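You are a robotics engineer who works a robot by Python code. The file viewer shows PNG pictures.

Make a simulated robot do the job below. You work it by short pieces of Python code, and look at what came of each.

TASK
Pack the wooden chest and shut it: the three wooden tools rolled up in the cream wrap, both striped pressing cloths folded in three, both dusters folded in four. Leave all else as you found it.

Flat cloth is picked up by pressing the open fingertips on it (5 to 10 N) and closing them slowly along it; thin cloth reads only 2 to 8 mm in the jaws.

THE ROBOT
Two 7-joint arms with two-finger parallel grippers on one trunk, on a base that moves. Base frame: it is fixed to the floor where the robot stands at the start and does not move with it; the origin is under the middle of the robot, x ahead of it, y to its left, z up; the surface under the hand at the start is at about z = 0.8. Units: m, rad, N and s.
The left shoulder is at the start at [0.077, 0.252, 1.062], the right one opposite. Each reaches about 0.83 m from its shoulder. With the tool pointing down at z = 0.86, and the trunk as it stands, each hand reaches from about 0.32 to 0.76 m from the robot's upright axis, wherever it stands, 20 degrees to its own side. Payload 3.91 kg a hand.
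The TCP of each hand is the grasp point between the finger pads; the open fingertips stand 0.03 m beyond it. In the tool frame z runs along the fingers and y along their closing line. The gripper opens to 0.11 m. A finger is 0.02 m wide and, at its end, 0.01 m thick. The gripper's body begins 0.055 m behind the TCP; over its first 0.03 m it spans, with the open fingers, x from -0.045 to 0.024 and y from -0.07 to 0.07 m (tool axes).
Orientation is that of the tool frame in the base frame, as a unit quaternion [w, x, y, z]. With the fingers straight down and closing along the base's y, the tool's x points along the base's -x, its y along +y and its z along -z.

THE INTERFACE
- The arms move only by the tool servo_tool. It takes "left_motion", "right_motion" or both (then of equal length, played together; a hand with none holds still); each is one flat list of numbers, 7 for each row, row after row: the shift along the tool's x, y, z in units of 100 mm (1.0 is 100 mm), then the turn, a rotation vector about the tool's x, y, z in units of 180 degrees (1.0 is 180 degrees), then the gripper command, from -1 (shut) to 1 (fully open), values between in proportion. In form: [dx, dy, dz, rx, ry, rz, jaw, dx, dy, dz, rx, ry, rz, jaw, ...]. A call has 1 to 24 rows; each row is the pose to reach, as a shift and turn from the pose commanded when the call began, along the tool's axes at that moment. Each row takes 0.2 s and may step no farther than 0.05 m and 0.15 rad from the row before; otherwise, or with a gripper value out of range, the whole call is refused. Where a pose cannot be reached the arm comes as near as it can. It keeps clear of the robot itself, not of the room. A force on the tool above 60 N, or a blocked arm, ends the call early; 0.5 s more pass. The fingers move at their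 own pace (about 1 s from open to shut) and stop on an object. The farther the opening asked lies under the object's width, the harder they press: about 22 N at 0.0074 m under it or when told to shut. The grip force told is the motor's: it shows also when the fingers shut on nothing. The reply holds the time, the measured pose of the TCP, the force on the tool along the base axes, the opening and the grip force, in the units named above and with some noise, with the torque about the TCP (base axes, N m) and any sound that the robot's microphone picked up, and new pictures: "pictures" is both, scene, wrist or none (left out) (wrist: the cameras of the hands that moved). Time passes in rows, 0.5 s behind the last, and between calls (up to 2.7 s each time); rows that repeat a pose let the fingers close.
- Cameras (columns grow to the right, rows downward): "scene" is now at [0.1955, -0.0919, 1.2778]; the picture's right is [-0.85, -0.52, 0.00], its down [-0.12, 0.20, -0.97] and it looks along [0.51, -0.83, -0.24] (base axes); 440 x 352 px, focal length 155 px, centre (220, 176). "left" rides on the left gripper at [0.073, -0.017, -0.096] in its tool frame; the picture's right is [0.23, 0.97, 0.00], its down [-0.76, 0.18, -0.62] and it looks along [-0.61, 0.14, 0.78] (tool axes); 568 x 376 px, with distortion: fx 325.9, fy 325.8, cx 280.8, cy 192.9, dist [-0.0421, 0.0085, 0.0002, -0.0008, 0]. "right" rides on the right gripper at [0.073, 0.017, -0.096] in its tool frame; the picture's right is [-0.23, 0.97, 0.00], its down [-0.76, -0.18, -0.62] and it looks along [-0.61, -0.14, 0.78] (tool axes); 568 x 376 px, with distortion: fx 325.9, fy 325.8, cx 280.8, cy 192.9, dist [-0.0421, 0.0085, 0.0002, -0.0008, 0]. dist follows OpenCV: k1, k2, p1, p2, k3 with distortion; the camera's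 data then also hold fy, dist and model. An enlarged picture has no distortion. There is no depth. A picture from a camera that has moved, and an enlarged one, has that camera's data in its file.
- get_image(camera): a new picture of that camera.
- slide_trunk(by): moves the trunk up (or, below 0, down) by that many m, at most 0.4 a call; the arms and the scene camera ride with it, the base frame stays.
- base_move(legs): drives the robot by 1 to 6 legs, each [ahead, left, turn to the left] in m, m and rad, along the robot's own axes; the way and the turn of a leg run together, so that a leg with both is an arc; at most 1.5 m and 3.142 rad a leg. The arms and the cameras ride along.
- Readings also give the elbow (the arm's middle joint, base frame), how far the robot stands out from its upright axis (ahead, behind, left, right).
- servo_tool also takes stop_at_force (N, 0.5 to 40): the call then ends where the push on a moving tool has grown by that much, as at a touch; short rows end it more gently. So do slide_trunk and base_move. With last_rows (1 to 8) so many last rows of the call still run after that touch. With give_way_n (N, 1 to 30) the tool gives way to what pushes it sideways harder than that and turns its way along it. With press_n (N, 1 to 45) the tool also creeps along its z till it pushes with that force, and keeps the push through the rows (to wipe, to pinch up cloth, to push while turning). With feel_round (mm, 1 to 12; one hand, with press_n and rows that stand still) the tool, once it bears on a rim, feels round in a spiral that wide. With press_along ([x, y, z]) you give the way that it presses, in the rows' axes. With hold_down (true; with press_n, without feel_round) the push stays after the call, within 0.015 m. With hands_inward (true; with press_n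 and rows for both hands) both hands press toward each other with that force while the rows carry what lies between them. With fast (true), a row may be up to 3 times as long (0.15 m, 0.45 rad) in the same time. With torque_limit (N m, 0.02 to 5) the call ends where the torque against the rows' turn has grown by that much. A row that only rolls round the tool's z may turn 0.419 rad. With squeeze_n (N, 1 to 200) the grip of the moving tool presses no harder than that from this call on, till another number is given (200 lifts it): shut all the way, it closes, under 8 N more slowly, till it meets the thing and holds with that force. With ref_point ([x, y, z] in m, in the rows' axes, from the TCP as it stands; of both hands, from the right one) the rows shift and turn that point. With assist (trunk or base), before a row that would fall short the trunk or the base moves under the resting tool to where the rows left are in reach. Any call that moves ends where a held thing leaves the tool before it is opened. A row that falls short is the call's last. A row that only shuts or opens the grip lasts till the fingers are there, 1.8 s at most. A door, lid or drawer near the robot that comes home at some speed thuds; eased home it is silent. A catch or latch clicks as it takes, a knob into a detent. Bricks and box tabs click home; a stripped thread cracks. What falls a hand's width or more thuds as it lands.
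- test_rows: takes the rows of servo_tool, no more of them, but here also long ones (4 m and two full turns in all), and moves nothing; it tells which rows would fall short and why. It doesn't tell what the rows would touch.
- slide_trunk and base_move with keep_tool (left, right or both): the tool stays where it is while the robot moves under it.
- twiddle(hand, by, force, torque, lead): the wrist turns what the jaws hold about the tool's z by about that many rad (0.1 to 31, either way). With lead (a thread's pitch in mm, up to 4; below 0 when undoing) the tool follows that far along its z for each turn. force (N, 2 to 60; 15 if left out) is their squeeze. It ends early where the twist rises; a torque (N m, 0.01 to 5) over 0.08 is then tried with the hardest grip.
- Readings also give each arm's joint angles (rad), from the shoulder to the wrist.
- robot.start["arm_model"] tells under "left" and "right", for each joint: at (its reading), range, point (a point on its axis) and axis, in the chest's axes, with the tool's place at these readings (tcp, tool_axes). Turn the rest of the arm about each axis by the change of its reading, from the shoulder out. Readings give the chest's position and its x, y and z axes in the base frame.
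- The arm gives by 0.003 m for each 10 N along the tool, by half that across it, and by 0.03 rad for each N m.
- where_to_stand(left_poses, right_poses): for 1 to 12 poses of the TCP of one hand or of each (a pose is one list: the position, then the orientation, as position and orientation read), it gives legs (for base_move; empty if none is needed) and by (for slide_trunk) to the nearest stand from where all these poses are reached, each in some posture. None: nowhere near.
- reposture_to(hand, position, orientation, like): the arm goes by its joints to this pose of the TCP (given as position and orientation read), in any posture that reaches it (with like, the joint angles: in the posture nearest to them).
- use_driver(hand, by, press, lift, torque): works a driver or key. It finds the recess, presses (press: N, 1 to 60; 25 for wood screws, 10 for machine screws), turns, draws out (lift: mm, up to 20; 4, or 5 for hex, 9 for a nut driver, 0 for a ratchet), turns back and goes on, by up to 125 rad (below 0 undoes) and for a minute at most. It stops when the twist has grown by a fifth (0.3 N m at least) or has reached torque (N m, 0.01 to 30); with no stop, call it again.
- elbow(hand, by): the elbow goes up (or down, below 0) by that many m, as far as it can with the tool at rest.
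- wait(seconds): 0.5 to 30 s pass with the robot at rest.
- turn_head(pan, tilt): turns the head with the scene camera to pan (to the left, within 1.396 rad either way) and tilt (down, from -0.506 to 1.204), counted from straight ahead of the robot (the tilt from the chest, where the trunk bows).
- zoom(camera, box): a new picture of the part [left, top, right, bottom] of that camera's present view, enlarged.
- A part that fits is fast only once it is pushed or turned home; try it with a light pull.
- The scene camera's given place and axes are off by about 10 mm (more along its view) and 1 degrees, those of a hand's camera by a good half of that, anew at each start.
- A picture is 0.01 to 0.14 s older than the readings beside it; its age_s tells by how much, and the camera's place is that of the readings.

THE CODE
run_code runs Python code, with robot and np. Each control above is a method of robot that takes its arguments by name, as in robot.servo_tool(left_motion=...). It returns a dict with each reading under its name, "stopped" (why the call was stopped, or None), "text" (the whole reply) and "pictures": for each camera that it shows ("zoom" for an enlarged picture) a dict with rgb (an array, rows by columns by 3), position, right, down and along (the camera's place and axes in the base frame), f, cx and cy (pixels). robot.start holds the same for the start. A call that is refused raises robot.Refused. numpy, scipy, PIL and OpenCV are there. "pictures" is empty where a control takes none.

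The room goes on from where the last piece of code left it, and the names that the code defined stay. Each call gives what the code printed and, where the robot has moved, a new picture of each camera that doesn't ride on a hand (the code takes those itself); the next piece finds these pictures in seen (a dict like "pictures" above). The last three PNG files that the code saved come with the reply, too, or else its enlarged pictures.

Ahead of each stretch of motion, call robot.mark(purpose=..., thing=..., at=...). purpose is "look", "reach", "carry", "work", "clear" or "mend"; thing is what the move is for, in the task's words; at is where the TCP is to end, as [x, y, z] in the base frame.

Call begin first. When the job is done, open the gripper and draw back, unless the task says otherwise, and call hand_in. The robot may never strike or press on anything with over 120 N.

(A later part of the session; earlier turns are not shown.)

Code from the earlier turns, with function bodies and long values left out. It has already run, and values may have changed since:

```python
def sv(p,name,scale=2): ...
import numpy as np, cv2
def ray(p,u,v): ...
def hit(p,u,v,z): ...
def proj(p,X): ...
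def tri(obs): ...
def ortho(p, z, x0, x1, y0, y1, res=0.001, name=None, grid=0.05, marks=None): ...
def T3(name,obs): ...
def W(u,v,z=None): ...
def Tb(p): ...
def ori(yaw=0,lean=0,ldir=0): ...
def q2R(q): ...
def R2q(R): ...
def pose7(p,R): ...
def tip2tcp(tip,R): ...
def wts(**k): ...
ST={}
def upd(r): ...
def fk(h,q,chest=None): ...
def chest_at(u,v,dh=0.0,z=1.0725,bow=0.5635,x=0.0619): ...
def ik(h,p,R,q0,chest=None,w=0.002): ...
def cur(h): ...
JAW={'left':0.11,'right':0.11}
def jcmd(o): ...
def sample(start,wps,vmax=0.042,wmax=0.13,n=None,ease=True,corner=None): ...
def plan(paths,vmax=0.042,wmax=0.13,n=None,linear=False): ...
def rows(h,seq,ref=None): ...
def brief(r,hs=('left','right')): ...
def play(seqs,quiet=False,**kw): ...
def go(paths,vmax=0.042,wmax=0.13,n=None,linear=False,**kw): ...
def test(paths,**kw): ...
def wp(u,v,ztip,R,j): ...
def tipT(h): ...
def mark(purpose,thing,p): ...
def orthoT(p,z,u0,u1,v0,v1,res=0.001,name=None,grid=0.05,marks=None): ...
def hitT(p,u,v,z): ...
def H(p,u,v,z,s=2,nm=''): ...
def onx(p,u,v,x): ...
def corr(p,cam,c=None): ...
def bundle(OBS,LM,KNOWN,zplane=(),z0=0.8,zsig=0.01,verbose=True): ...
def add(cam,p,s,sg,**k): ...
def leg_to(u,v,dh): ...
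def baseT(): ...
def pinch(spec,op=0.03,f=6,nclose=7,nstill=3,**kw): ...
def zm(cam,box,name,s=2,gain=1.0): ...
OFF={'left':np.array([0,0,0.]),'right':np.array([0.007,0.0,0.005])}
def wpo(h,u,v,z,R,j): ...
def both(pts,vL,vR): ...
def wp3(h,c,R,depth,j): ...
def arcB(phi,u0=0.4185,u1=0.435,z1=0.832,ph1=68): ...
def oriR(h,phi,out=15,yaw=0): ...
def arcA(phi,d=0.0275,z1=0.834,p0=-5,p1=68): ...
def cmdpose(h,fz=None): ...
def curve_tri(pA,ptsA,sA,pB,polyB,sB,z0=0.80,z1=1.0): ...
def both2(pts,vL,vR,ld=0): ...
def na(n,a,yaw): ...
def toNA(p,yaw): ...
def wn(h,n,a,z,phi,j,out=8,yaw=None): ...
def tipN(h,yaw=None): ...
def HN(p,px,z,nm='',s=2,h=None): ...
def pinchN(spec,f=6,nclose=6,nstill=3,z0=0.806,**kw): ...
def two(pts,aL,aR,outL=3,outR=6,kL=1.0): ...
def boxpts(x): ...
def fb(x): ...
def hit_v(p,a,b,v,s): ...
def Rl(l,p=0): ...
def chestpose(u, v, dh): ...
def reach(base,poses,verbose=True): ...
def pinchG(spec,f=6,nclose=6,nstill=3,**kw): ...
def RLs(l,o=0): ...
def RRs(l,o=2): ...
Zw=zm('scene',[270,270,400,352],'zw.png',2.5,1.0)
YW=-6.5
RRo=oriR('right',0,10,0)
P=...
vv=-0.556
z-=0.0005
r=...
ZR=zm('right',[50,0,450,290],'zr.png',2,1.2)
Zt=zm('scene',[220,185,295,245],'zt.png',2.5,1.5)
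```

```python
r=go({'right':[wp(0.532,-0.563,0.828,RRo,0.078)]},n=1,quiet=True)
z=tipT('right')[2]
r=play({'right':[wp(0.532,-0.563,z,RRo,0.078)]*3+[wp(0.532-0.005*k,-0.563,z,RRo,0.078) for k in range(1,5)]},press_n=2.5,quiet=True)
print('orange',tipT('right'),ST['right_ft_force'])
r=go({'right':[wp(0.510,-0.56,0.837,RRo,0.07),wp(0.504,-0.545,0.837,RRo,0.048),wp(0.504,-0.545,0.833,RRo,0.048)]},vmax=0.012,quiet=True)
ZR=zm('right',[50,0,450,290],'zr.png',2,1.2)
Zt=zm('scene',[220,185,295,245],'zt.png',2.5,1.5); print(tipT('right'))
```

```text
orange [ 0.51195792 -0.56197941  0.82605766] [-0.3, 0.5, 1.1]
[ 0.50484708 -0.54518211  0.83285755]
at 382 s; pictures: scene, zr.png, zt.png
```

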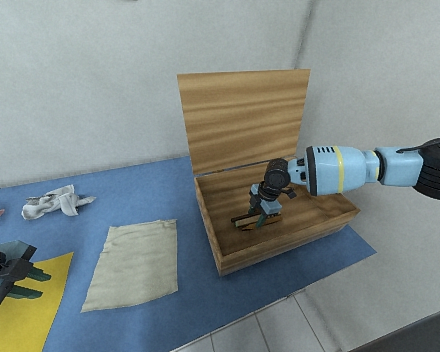

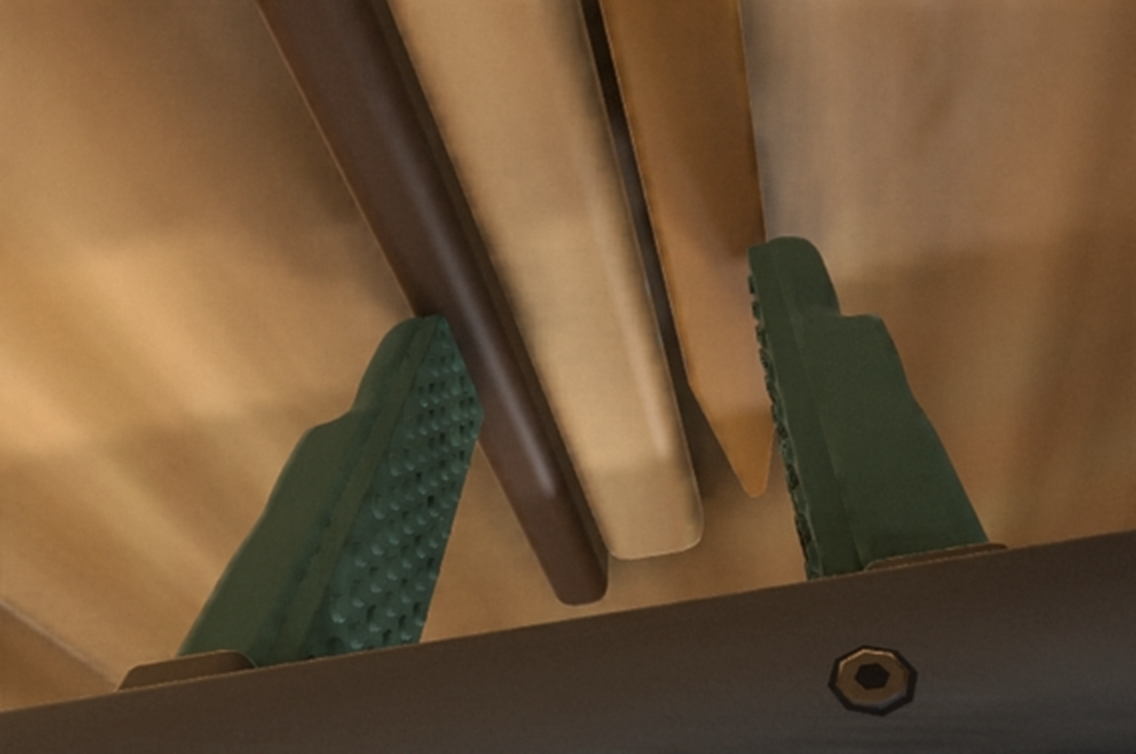

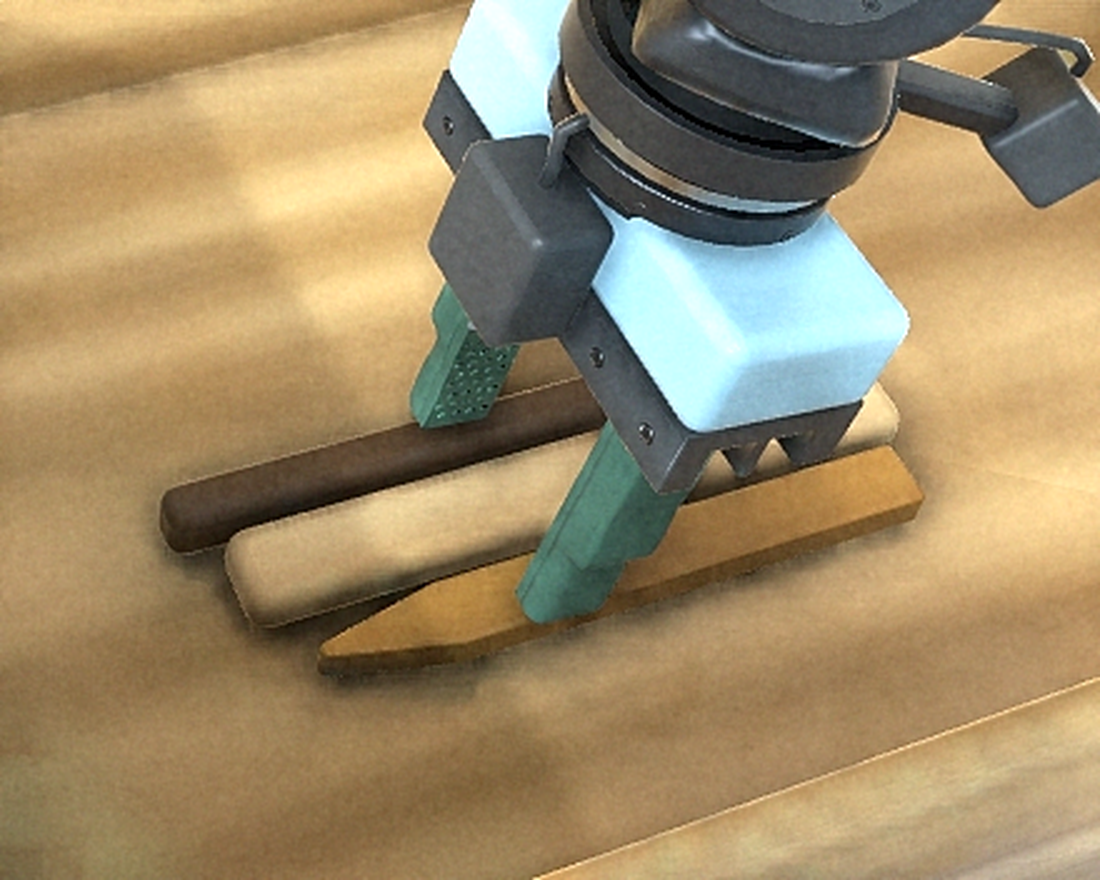

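```python
r=go({'right':[wp(0.507,-0.53,0.843,RRo,0.03),wp(0.5095,-0.475,0.845,RRo,0.0),wp(0.5095,-0.455,0.836,RRo,0.0),wp(0.5095,-0.455,0.823,RRo,0.0)]},vmax=0.022,quiet=True)
print(tipT('right'),ST['right_ft_force'],ST['right_opening'])
r=go({'right':[wp(0.509,-0.567,0.823,RRo,0.0)]},vmax=0.015)
r=go({'right':[wp(0.509,-0.562,0.838,RRo,0.0),wp(0.509,-0.62,0.85,RRo,0.025),wp(0.508,-0.668,0.85,RRo,0.036)]},vmax=0.025,quiet=True)
ZR=zm('right',[100,0,450,290],'zr.png',2,1.2)
Zt=zm('scene',[220,175,320,255],'zt.png',2.5,1.5); print(tipT('right'))
```

```text
[ 0.50898809 -0.45533921  0.82195094] [-0.1, -0.2, -0.1] 0.0
t=386.0 
 right T[ 0.5089 -0.572   0.8524] z^[ 0.    0.17 -0.98] open 0.0000 grip 16.6 F[ 0.2  0.1 -0.1] q[ 1.98  0.85 -2.    1.75  1.63 -1.03 -0.79] elbowT[ 0.3  -0.79  1.17]
  > right joints allow a turn about the tool's z of: [3.84, -2.094]
 rows 8 err 0.0003
[ 0.50806696 -0.66800274  0.84997231]
at 388 s; pictures: scene, zr.png, zt.png
```

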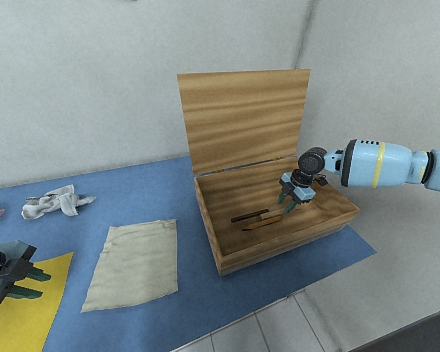

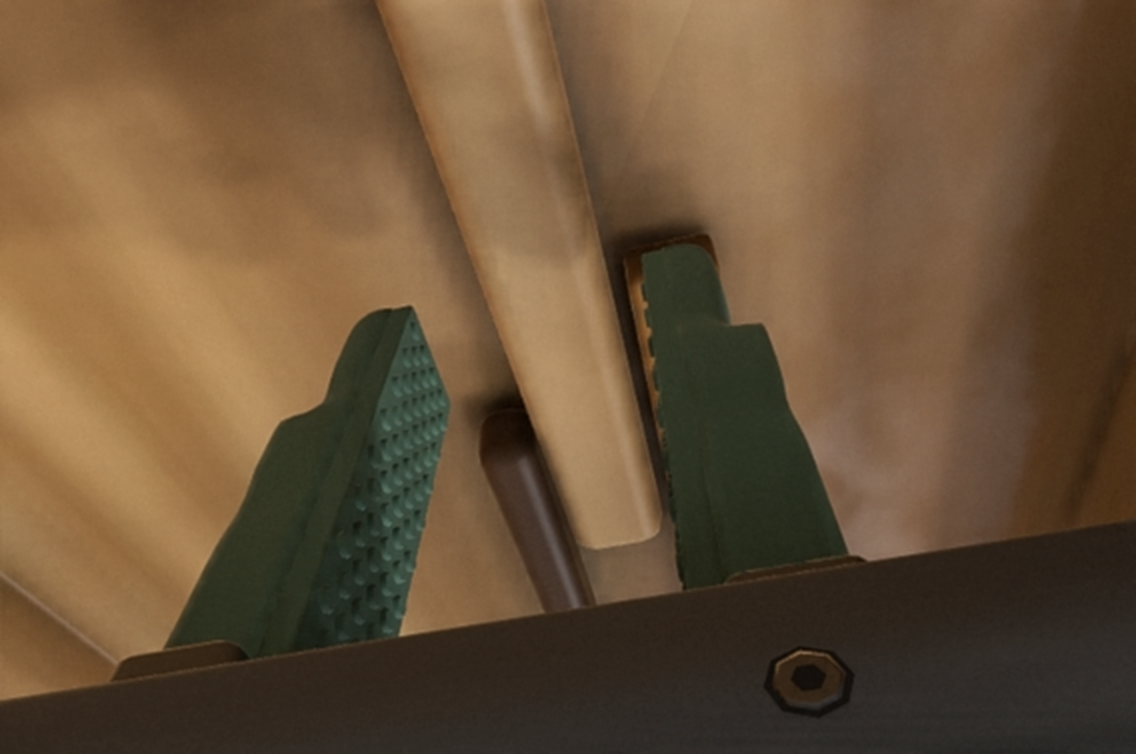

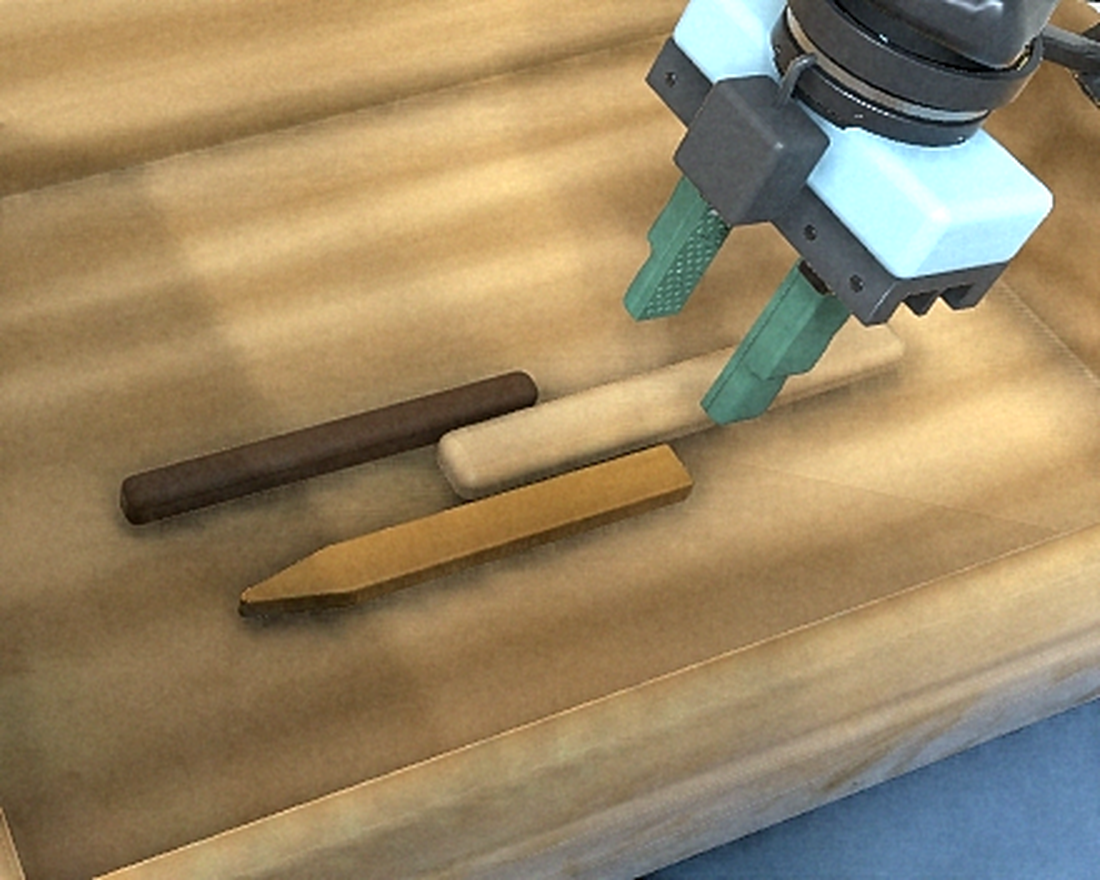

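```python
import inspect
print(OFF, YW, JAW)
print(tipT('left'), tipT('right'))
```

```text
{'left': array([0., 0., 0.]), 'right': array([0.007, 0.   , 0.005])} -6.5 {'left': np.float64(0.024), 'right': np.float64(0.036)}
[0.45998349 0.06556684 0.87001822] [ 0.50806696 -0.66800274  0.84997231]
at 388 s; pictures: none, as the robot has not moved
```

```python
ZR=zm('right',[0,0,568,376],'zr.png',s=2)
ZS=zm('scene',[0,0,440,352],'zs.png',s=2.5)
```

```text
at 388 s; pictures: zr.png, zs.png
```

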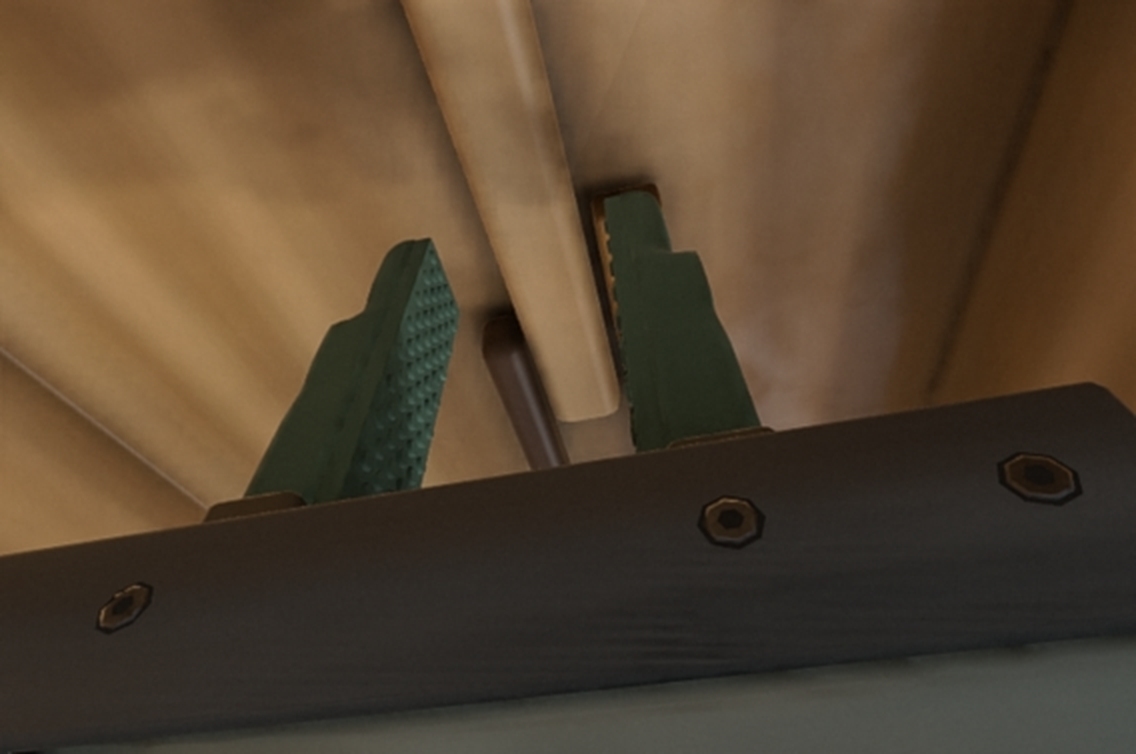

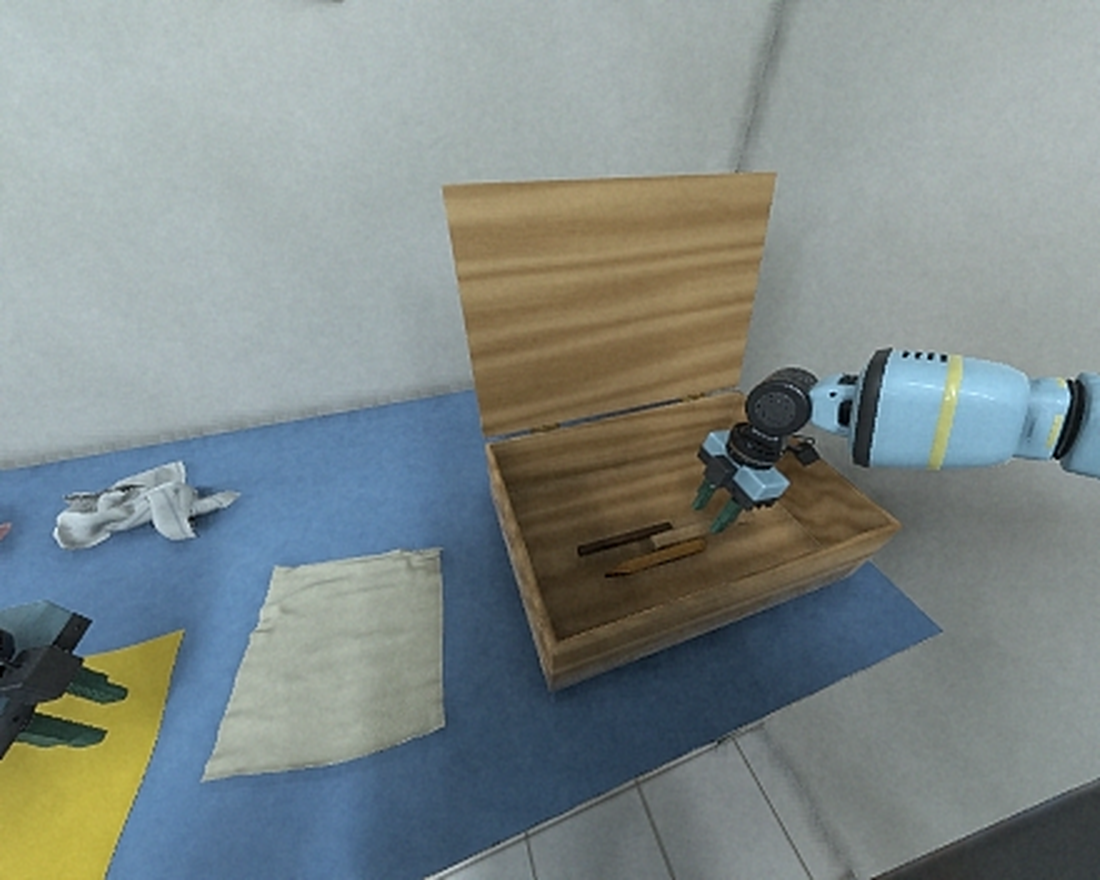

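```python
for nm,px,py,z in [('pale Lend',590,420,0.828),('pale e1',403,0,0.825),('pale e2',533,0,0.828),('pale e1b',557,415,0.825),('pale e2b',620,408,0.828),('orange Rend a',592,192,0.822),('orange Rend b',657,184,0.822),('dark Rend',497,320,0.826),('dark b',550,468,0.826)]:
    H(ZR,px,py,z,2,nm)
print(np.round(RRo,3))
```

```text
pale Lend [ 0.5103 -0.5828  0.828 ]
pale e1 [ 0.5215 -0.7146  0.825 ]
pale e2 [ 0.4975 -0.7099  0.828 ]
pale e1b [ 0.5212 -0.5848  0.825 ]
pale e2b [ 0.4995 -0.5864  0.828 ]
orange Rend a [ 0.4943 -0.6641  0.822 ]
orange Rend b [ 0.4784 -0.6624  0.822 ]
dark Rend [ 0.5279 -0.6329  0.826 ]
dark b [ 0.5307 -0.5555  0.826 ]
Traceback (most recent call last):
  File "code171", line 3, in <module>
    print(np.round(RRo,3))
          ~~~~~~~~^^^^^^^
TypeError: Argument 'other' has incorrect type (expected scipy.spatial.transform._rotation.Rotation, got float)
at 388 s; pictures: none, as the robot has not moved
```

```python
mark('reach','pale wooden tool',W(0.510,-0.678,0.85))
r=go({'right':[wp(0.510,-0.678,0.835,RRo,0.036),wp(0.510,-0.678,0.818,RRo,0.036)]},vmax=0.02,quiet=True)
r=go({'right':[wp(0.510,-0.678,0.818,RRo,0.015)]},n=2,quiet=True)
brief(r,('right',))
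print(r['text'][:900])
```

```text
t=388.9 
 right T[ 0.5103 -0.6832  0.8476] z^[ 0.    0.18 -0.98] open 0.0234 grip 17.8 F[0.3 0.8 0.5] q[ 1.97  1.02 -2.01  1.61  1.73 -1.05 -1.13] elbowT[ 0.25 -0.83  1.16]
  > right joints allow a turn about the tool's z of: [4.189, -1.745]
t: 388.9
left_position: [0.465, -0.0153, 0.9]
left_orientation: [0.026, 0.803, 0.595, -0.036]
left_ft_force: [-0.4, -0.2, 0.9]
left_ft_torque: [0.03, -0.05, 0.01]
left_opening: 0.0243
left_finger_force: 0.1
left_joint angles: [1.731, 1.382, -1.588, 2.056, 1.487, -1.321, -0.939]
left_elbow: [0.2701, 0.226, 1.1551]
right_position: [0.3799, -0.7634, 0.8476]
right_orientation: [0.068, -0.639, 0.764, 0.056]
right_ft_force: [0.4, 0.7, 0.5]
right_ft_torque: [-0.05, 0.03, 0.01]
right_opening: 0.0234
right_finger_force: 17.8
right_joint angles: [1.969, 1.018, -2.007, 1.606, 1.731, -1.052, -1.134]
right_elbow: [0.101, -0.8611, 1.164]
right joints allow a turn about the tool's z of: [4.189, -1.745]
trunk travel left (down, up): [-0.435, 0.079]
robot x, y, heading: [-0.0108, -0.2945, -0.256]
stands out: [0.55, 0.28, 0.64, 0.6]
chest position: [0.0217, -0.3021, 1.1844]
chest axes: [[0.8937, -0.2311,
at 389 s; pictures: scene
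```

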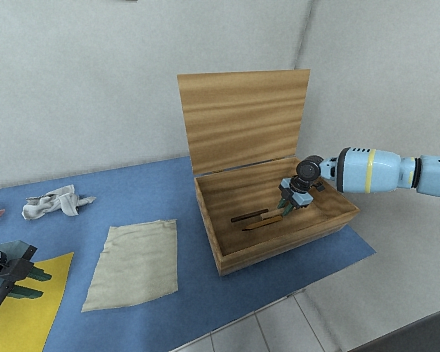

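```python
RRw=oriR('right',0,10,-6.5)
TC=(0.497,-0.1275)
mark('carry','pale wooden tool',W(TC[0],TC[1],0.84))
P=[wp(0.510,-0.678,0.86,RRo,0.015),wp(0.509,-0.65,0.925,RRo,0.015),wp(0.507,-0.56,0.965,RRo,0.015),wp(0.503,-0.40,0.972,oriR('right',0,10,-3),0.015),wp(0.499,-0.24,0.96,RRw,0.015),wp(TC[0],-0.15,0.91,RRw,0.015),wp(TC[0],TC[1],0.85,RRw,0.015),wp(TC[0],TC[1],0.83,RRw,0.015)]
print(test({'right':P})['text'][:300])
r=go({'right':P},vmax=0.04,quiet=True)
brief(r,('right',))
ZR=zm('right',[0,0,568,376],'zr.png',s=2)
ZS=zm('scene',[60,170,260,330],'zs.png',s=5)
```

```text
N 18 every row is in reach
every row is in reach
t=393.0 
 right T[ 0.496  -0.1327  0.8585] z^[ 0.02  0.17 -0.99] open 0.0232 grip 17.7 F[ 0.1 -0.1 -0.3] q[ 1.86 -0.3  -1.87  1.08  1.63 -1.11 -0.15] elbowT[ 0.39 -0.44  1.13]
  > right joints allow a turn about the tool's z of: [0.524, -2.793]
at 393 s; pictures: scene, zr.png
```

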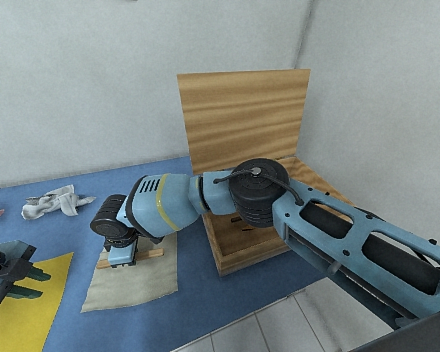

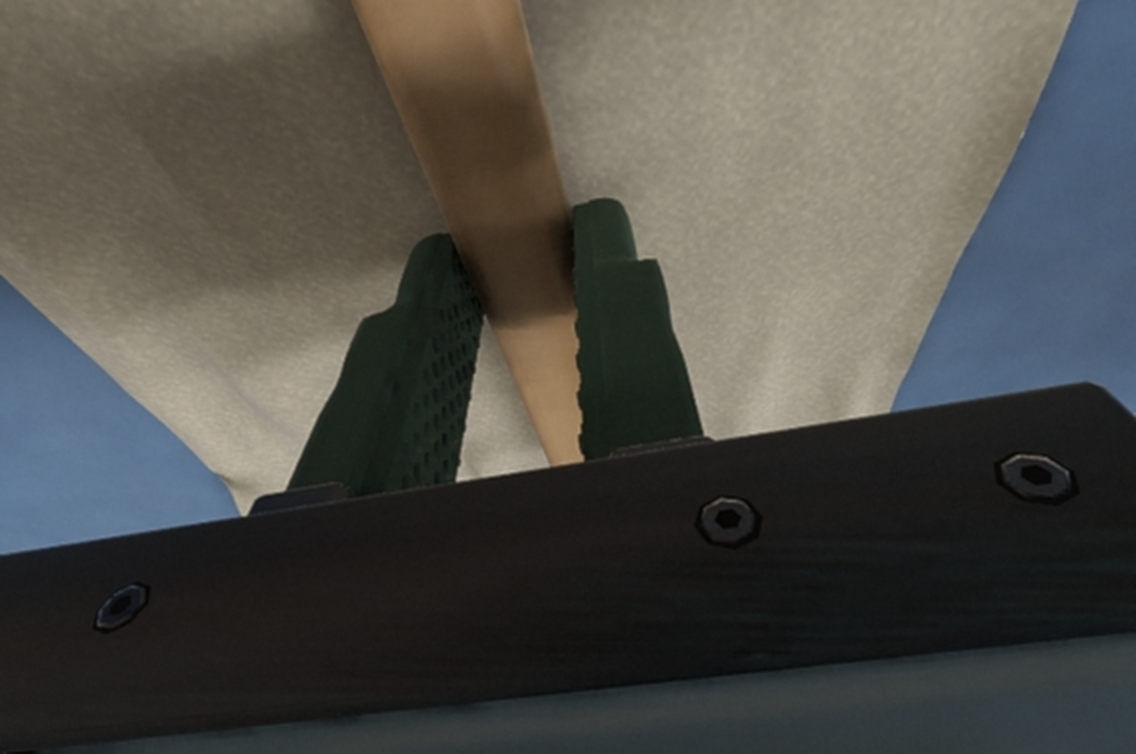

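```python
for nm,px,py,z in [('near e1',1077,0,0.807),('near e2',1020,140,0.807),('near e3',893,410,0.807),('far e1',0,272,0.807),('far e2',215,472,0.807),('tool a',353,0,0.84),('tool b',523,0,0.84),('tool c',552,465,0.84),('tool d',585,460,0.84)]:
    p=H(ZR,px,py,z,2,nm); print('   ',np.round(toNA(p,-6.5),4) if p is not None else None)
print(toNA(tipT('right'),-6.5))
ZS=zm('scene',[60,190,220,330],'zs.png',s=6)
```

```text
near e1 [ 0.3825 -0.1323  0.807 ]
    [0.3951 0.0882]
near e2 [ 0.3874 -0.1042  0.807 ]
    [0.3968 0.0597]
near e3 [ 0.4099 -0.01    0.807 ]
    [ 0.4084 -0.0365]
far e1 [ 0.6279 -0.1568  0.807 ]
    [0.6416 0.0847]
far e2 [ 0.6418 -0.0663  0.807 ]
    [ 0.6452 -0.0067]
tool a [ 0.501  -0.1857  0.84  ]
    [0.5188 0.1278]
tool b [ 0.479  -0.1777  0.84  ]
    [0.4961 0.1224]
tool c [ 0.5135 -0.0695  0.84  ]
    [0.5181 0.0109]
tool d [ 0.5044 -0.0682  0.84  ]
    [0.5088 0.0107]
[0.50784472 0.07066137]
at 393 s; pictures: none, as the robot has not moved
```

```python
mark('carry','pale wooden tool',W(TC[0],TC[1],0.84))
r=go({'right':[wp(TC[0],TC[1],0.817,RRw,0.015),wp(TC[0],TC[1],0.8105,RRw,0.015)]},vmax=0.012,quiet=True)
brief(r,('right',))
print(tipT('right'))
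```

```text
t=393.8 
 right T[ 0.4973 -0.1331  0.8396] z^[ 0.02  0.18 -0.98] open 0.0232 grip 17.7 F[ 0.1 -0.3 -0.4] q[ 1.82 -0.3  -1.89  1.06  1.61 -1.09 -0.16] elbowT[ 0.39 -0.44  1.12]
  > right joints allow a turn about the tool's z of: [3.142, -2.793]
[ 0.49790397 -0.12786322  0.81007068]
at 394 s; pictures: scene
```

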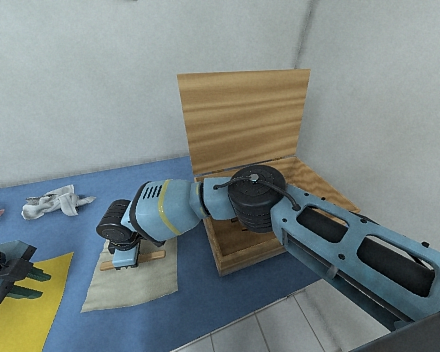

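```python
r=go({'right':[wp(TC[0],TC[1],0.8085,RRw,0.015)]},n=1,quiet=True)
brief(r,('right',))
mark('clear','pale wooden tool',W(TC[0],TC[1],0.88))
r=go({'right':[wp(TC[0],TC[1],0.8085,RRw,0.036)]},n=2,quiet=True)
brief(r,('right',))
mark('reach','orange wooden tool',W(0.486,-0.575,0.88))
P=[wp(TC[0],TC[1],0.85,RRw,0.036),wp(0.495,-0.16,0.92,RRw,0.036),wp(0.492,-0.28,0.965,RRw,0.036),wp(0.488,-0.42,0.965,oriR('right',0,10,-3),0.034),wp(0.486,-0.54,0.92,RRo,0.032),wp(0.486,-0.575,0.85,RRo,0.032)]
r=go({'right':P},vmax=0.042,quiet=True)
brief(r,('right',))
ZR=zm('right',[0,0,568,376],'zr.png',s=2)
ZS=zm('scene',[70,190,330,330],'zs.png',s=4)
```

```text
t=394.5 
 right T[ 0.4957 -0.1328  0.8385] z^[ 0.02  0.18 -0.98] open 0.0232 grip 18.0 F[ 0.1 -0.2 -0.4] q[ 1.82 -0.3  -1.89  1.06  1.6  -1.09 -0.16] elbowT[ 0.39 -0.44  1.12]
  > right joints allow a turn about the tool's z of: [1.222, -2.793]
t=395.3 
 right T[ 0.497  -0.1324  0.838 ] z^[ 0.02  0.17 -0.99] open 0.0363 grip 0.1 F[ 0.  -0.1  0.1] q[ 1.79 -0.3  -1.86  1.04  1.57 -1.12 -0.16] elbowT[ 0.39 -0.44  1.11]
  > right joints allow a turn about the tool's z of: [3.142, -2.793]
t=398.8 
 right T[ 0.4858 -0.5804  0.8796] z^[-0.    0.17 -0.99] open 0.0321 grip 0.1 F[0.4 0.3 0.3] q[ 1.9   0.96 -1.81  1.87  1.57 -1.17 -0.76] elbowT[ 0.27 -0.82  1.15]
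  > right joints allow a turn about the tool's z of: [3.665, -2.094]
at 399 s; pictures: scene, zr.png, zs.png
```

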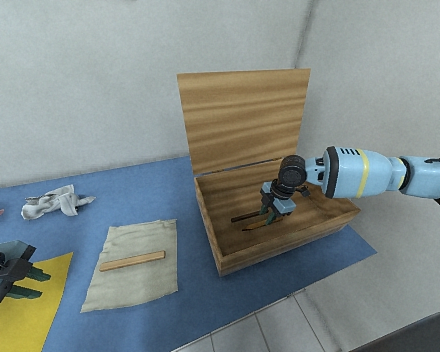

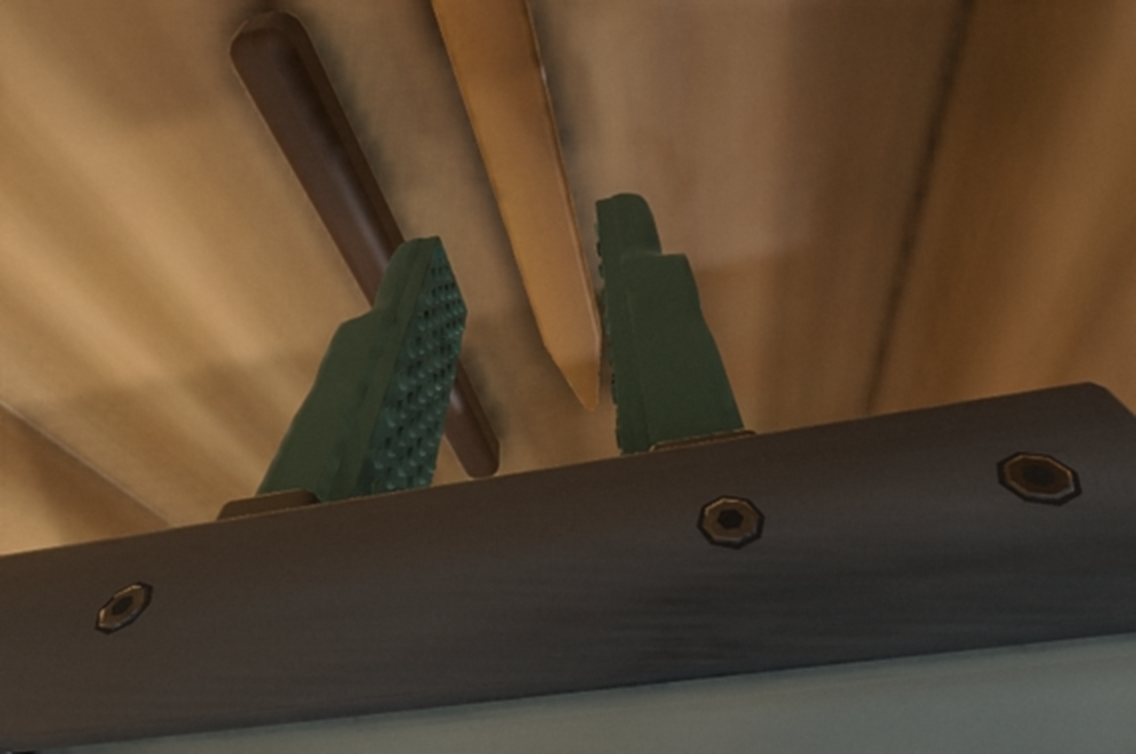

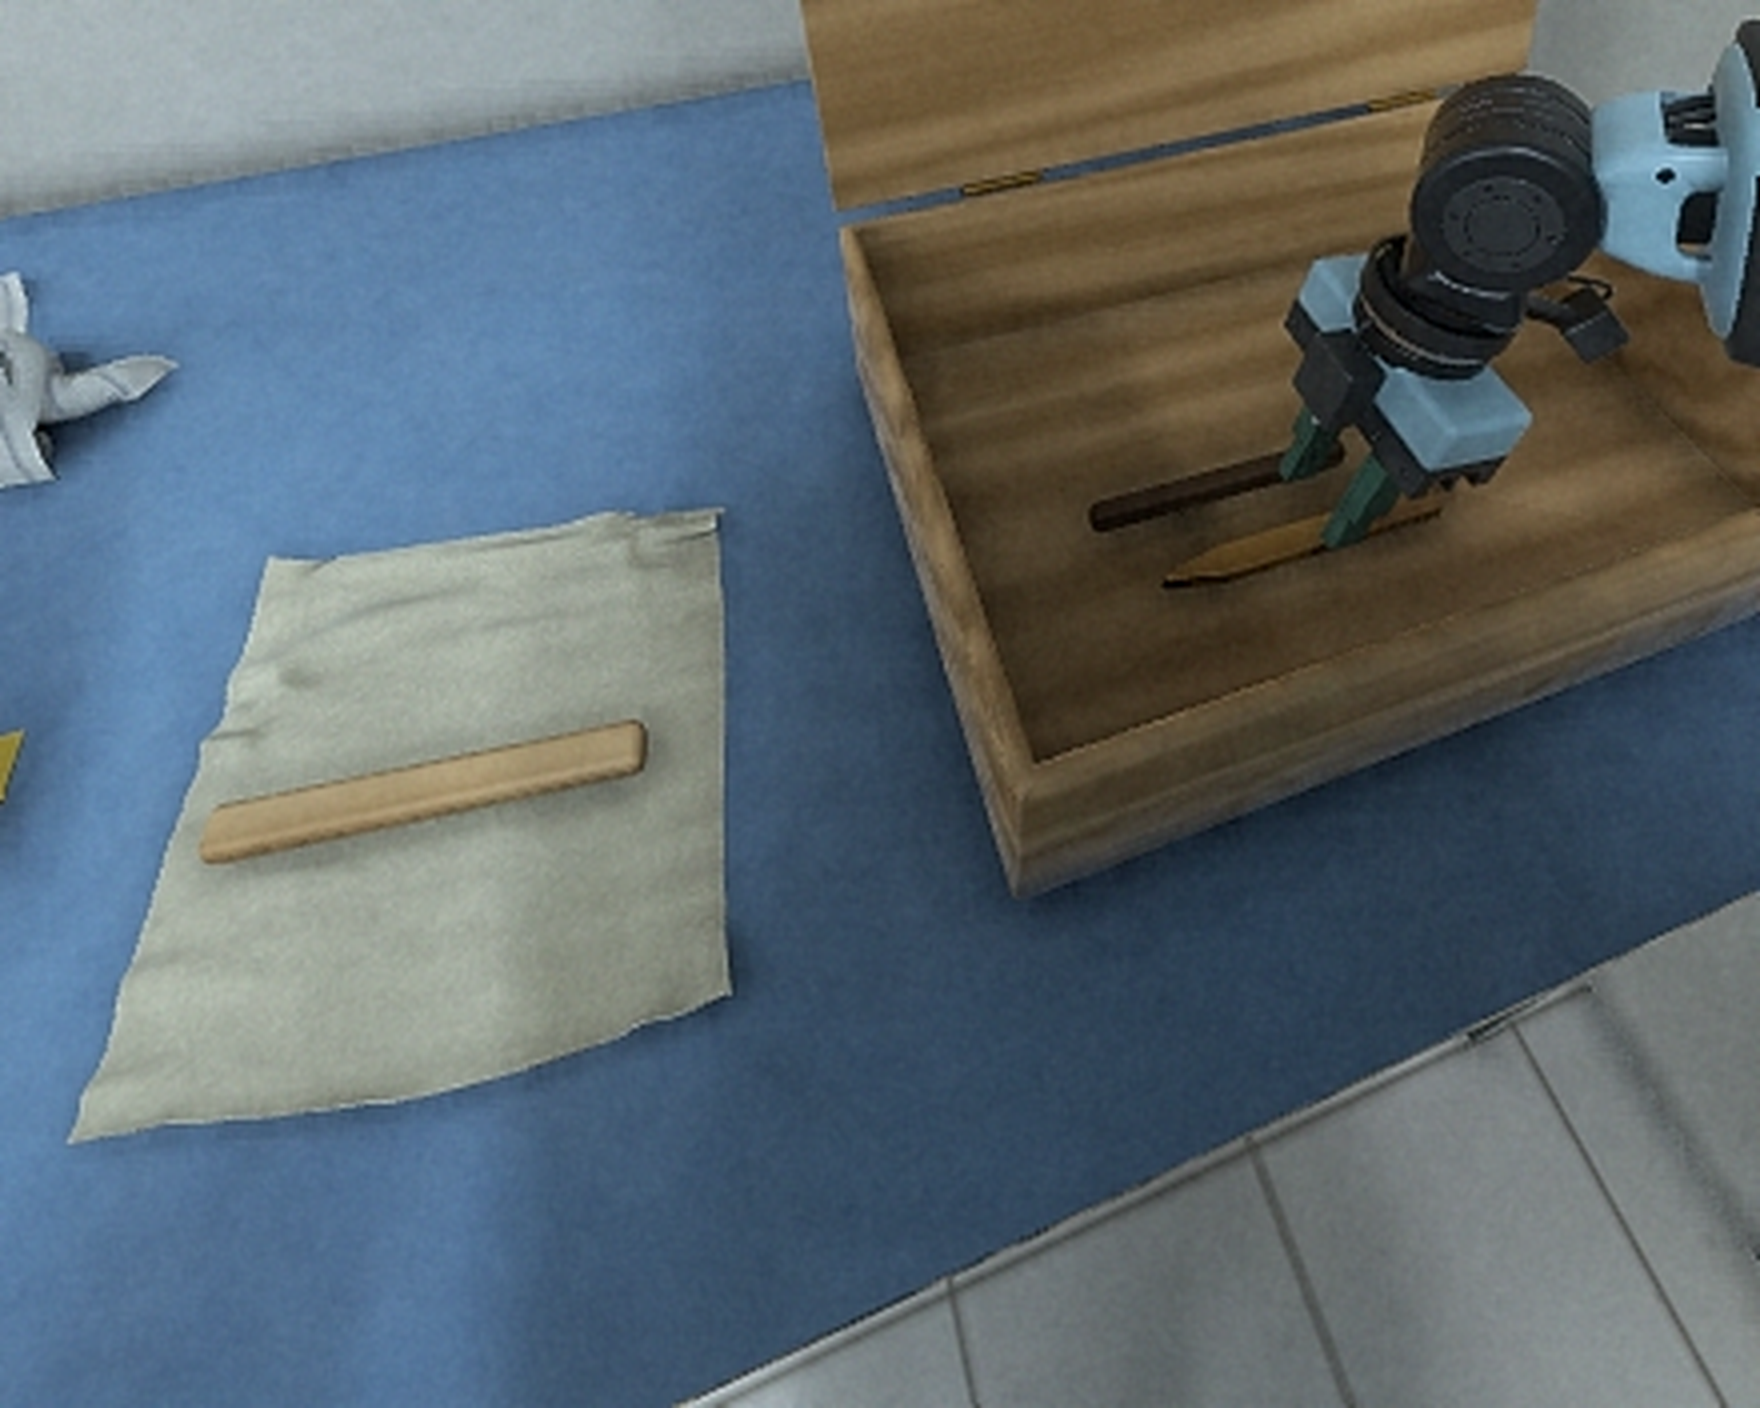

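```python
print(ZS['rgb'].shape)
for nm,px,py,z in [('pale L top',208,830,0.815),('pale R top',640,742,0.815),('FL',270,558,0.802),('FR',722,510,0.802),('NR',731,993,0.802),('NL',70,1142,0.802),('Ledge',175,830,0.802),('Redge',723,735,0.802),('near mid',450,1092,0.802),('far mid',480,537,0.802)]:
    p=H(ZS,px,py,z,4,nm); print('   ',np.round(toNA(p,-6.5),4))
for nm,px,py,z in [('or tip',592,408,0.821),('or e1',433,0,0.820),('or e2',529,0,0.821),('or e1b',545,350,0.82),('or e2b',598,330,0.821),('dark R',268,25,0.826),('dark L',485,472,0.826)]:
    H(ZR,px,py,z,2,nm)
```

```text
(352, 440, 3)
pale L top [ 0.5004 -0.0278  0.815 ]
    [ 0.5003 -0.029 ]
pale R top [ 0.4816 -0.2124  0.815 ]
    [0.5025 0.1565]
FL [ 0.6487 -0.0216  0.802 ]
    [ 0.6469 -0.052 ]
FR [ 0.6054 -0.2617  0.802 ]
    [0.6312 0.1915]
NR [ 0.3732 -0.2404  0.802 ]
    [0.398  0.1966]
NL [0.4021 0.004  0.802 ]
    [ 0.3991 -0.0495]
Ledge [ 0.5113 -0.0065  0.802 ]
    [ 0.5088 -0.0514]
Redge [ 0.4788 -0.2486  0.802 ]
    [0.5039 0.1928]
near mid [ 0.3743 -0.1319  0.802 ]
    [0.3868 0.0887]
far mid [ 0.6282 -0.1305  0.802 ]
    [0.6389 0.0586]
or tip [ 0.4867 -0.4877  0.821 ]
or e1 [ 0.4946 -0.6191  0.82  ]
or e2 [ 0.4761 -0.6151  0.821 ]
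or e1b [ 0.496  -0.5187  0.82  ]
or e2b [ 0.4782 -0.5239  0.821 ]
dark R [ 0.5255 -0.6239  0.826 ]
dark L [ 0.5319 -0.4671  0.826 ]
at 399 s; pictures: none, as the robot has not moved
```

```python
mark('reach','orange wooden tool',W(0.486,-0.577,0.848))
r=go({'right':[wp(0.486,-0.577,0.83,RRo,0.032),wp(0.486,-0.577,0.8175,RRo,0.032)]},vmax=0.02,quiet=True)
r=go({'right':[wp(0.486,-0.577,0.8175,RRo,0.011)]},n=2,quiet=True)
brief(r,('right',))
if r['right_opening']>0.014:
    T2=(0.4965,-0.1305)
    mark('carry','orange wooden tool',W(T2[0],T2[1],0.86))
    j=0.011
    P=[wp(0.486,-0.577,0.86,RRo,j),wp(0.487,-0.56,0.925,RRo,j),wp(0.49,-0.49,0.965,RRo,j),wp(0.493,-0.38,0.972,oriR('right',0,10,-3),j),wp(0.496,-0.24,0.96,RRw,j),wp(T2[0],-0.155,0.915,RRw,j),wp(T2[0],T2[1],0.86,RRw,j),wp(T2[0],T2[1],0.835,RRw,j)]
    r=go({'right':P},vmax=0.04,quiet=True)
    brief(r,('right',)); print(toNA(tipT('right'),-6.5))
    ZR=zm('right',[0,0,568,376],'zr.png',s=2)
```

```text
t=400.5 
 right T[ 0.4856 -0.5821  0.8472] z^[-0.    0.18 -0.98] open 0.0171 grip 18.7 F[ 0.4 -0.2 -0.1] q[ 1.83  0.94 -1.82  1.83  1.53 -1.12 -0.77] elbowT[ 0.27 -0.81  1.14]
  > right joints allow a turn about the tool's z of: [3.665, -2.094]
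t=404.2 
 right T[ 0.4957 -0.1356  0.864 ] z^[ 0.02  0.17 -0.98] open 0.0171 grip 18.7 F[0.1 0.2 0.2] q[ 1.83 -0.28 -1.82  1.11  1.57 -1.15 -0.14] elbowT[ 0.39 -0.45  1.13]
  > right joints allow a turn about the tool's z of: [3.142, -2.793]
[0.50795218 0.07347742]
at 404 s; pictures: scene, zr.png
```

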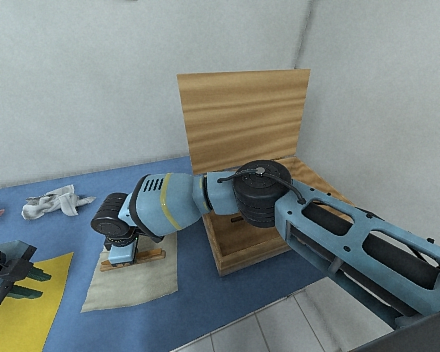

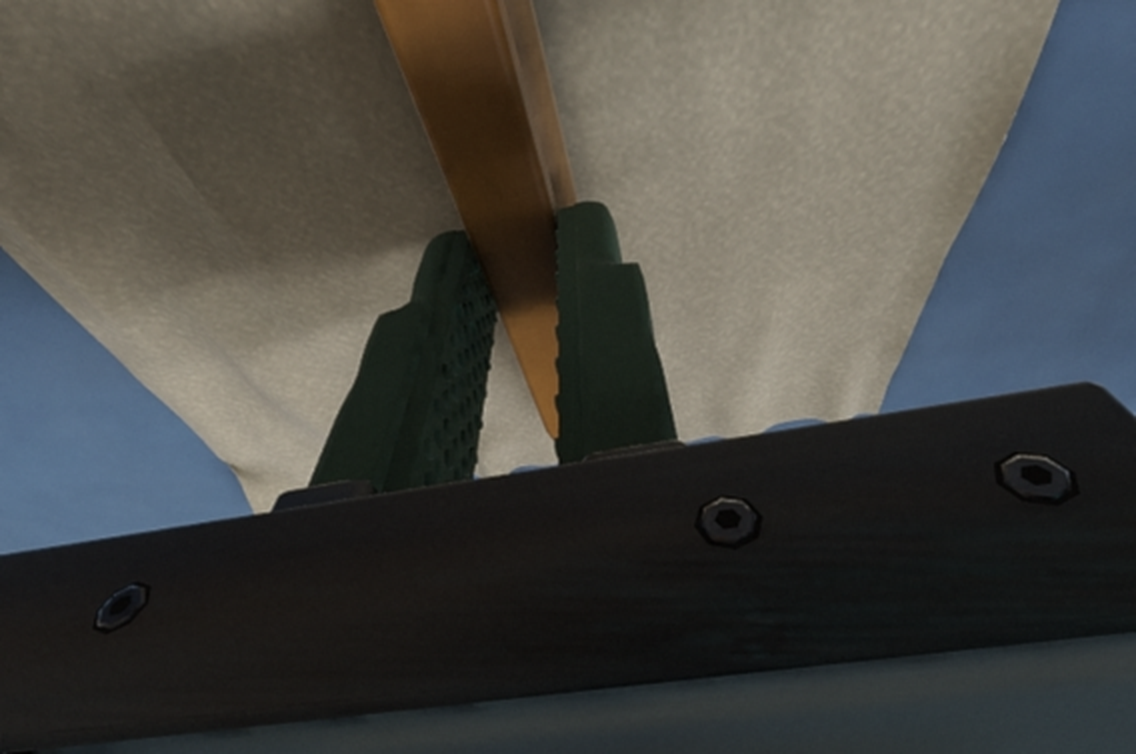

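```python
for nm,px,py,z in [('pale near',533,0,0.817),('pale near',577,200,0.817),('or far',375,0,0.838),('or near',503,0,0.838)]:
    p=H(ZR,px,py,z,2,nm); print('   ',np.round(toNA(p,-6.5),4))
r=go({'right':[wp(T2[0],T2[1],0.828,RRw,j),wp(T2[0],T2[1],0.823,RRw,j),wp(T2[0],T2[1],0.823,RRw,j)]},vmax=0.008,quiet=True)
brief(r,('right',)); print(tipT('right'),toNA(tipT('right'),-6.5))
ZL=zm('left',[0,0,568,376],'zl.png',s=2)
ZR=zm('right',[140,0,420,200],'zr.png',s=4)
```

```text
pale near [ 0.4803 -0.1719  0.817 ]
    [0.4966 0.1164]
pale near [ 0.4853 -0.1303  0.817 ]
    [0.4969 0.0746]
or far [ 0.5003 -0.1858  0.838 ]
    [0.5181 0.128 ]
or near [ 0.4824 -0.1794  0.838 ]
    [0.4997 0.1237]
t=404.9 
 right T[ 0.4957 -0.1358  0.8538] z^[ 0.02  0.17 -0.98] open 0.0171 grip 18.6 F[-0.2  0.2  2.9] q[ 1.81 -0.28 -1.83  1.09  1.56 -1.14 -0.14] elbowT[ 0.39 -0.45  1.12]
  > right joints allow a turn about the tool's z of: [3.142, -2.793]
[ 0.4962886  -0.13062319  0.82425009] [0.50788535 0.07360206]
at 405 s; pictures: scene, zl.png
```

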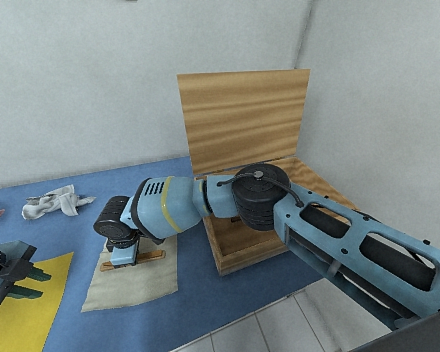

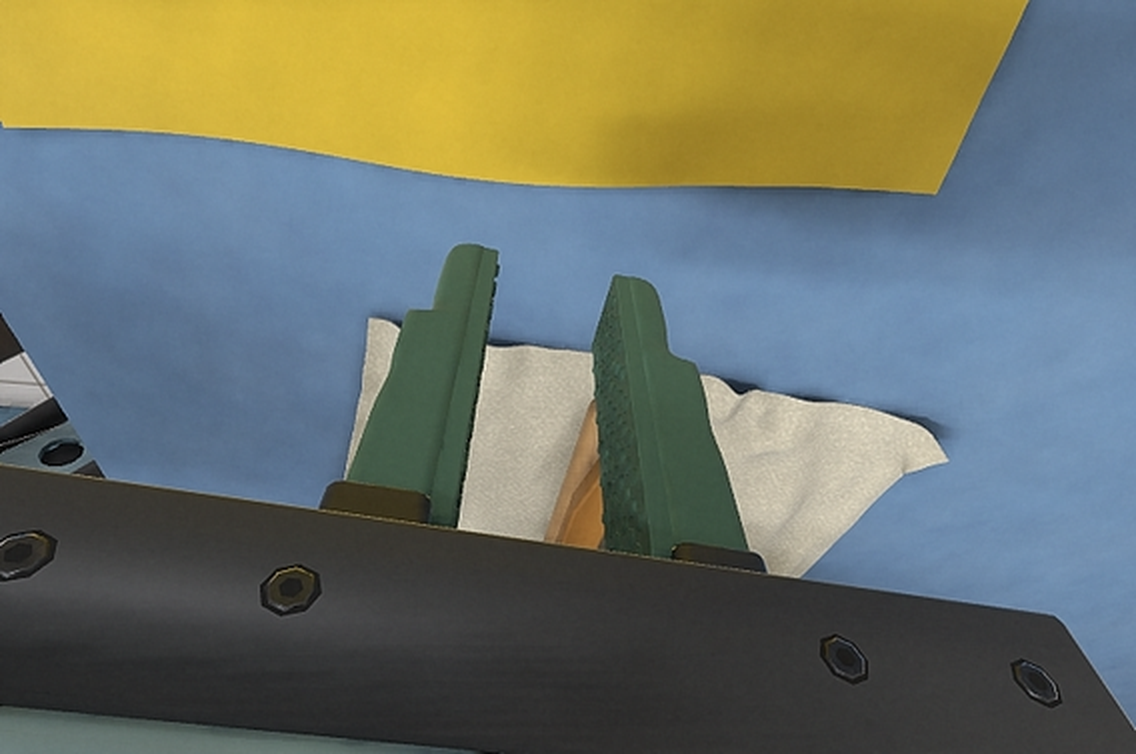

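```python
mark('clear','orange wooden tool',W(T2[0],T2[1],0.89))
r=go({'right':[wp(T2[0],T2[1],0.8242,RRw,0.032)]},n=2,quiet=True)
brief(r,('right',))
RRd=oriR('right',0,10,-2.3)
mark('reach','dark wooden tool',W(0.529,-0.5455,0.88))
P=[wp(T2[0],T2[1],0.86,RRw,0.032),wp(0.50,-0.16,0.925,RRw,0.032),wp(0.508,-0.28,0.965,RRw,0.032),wp(0.52,-0.42,0.965,oriR('right',0,10,-4),0.032),wp(0.528,-0.52,0.92,RRd,0.032),wp(0.529,-0.5455,0.85,RRd,0.032)]
r=go({'right':P},vmax=0.042,quiet=True)
brief(r,('right',))
ZR=zm('right',[0,0,568,376],'zr.png',s=2)
ZS=zm('scene',[70,200,200,320],'zs.png',s=2.5)
```

```text
t=405.5 
 right T[ 0.4957 -0.1356  0.8521] z^[ 0.02  0.17 -0.98] open 0.0321 grip 0.0 F[ 0.1 -0.1  0. ] q[ 1.81 -0.28 -1.83  1.09  1.56 -1.14 -0.13] elbowT[ 0.39 -0.45  1.12]
  > right joints allow a turn about the tool's z of: [3.142, -2.793]
t=408.8 
 right T[ 0.5302 -0.5506  0.8802] z^[ 0.    0.17 -0.99] open 0.0321 grip 0.1 F[0.  0.3 0.2] q[ 1.88  0.81 -1.78  1.7   1.6  -1.18 -0.73] elbowT[ 0.31 -0.78  1.15]
  > right joints allow a turn about the tool's z of: [3.665, -2.269]
at 409 s; pictures: scene, zr.png, zs.png
```

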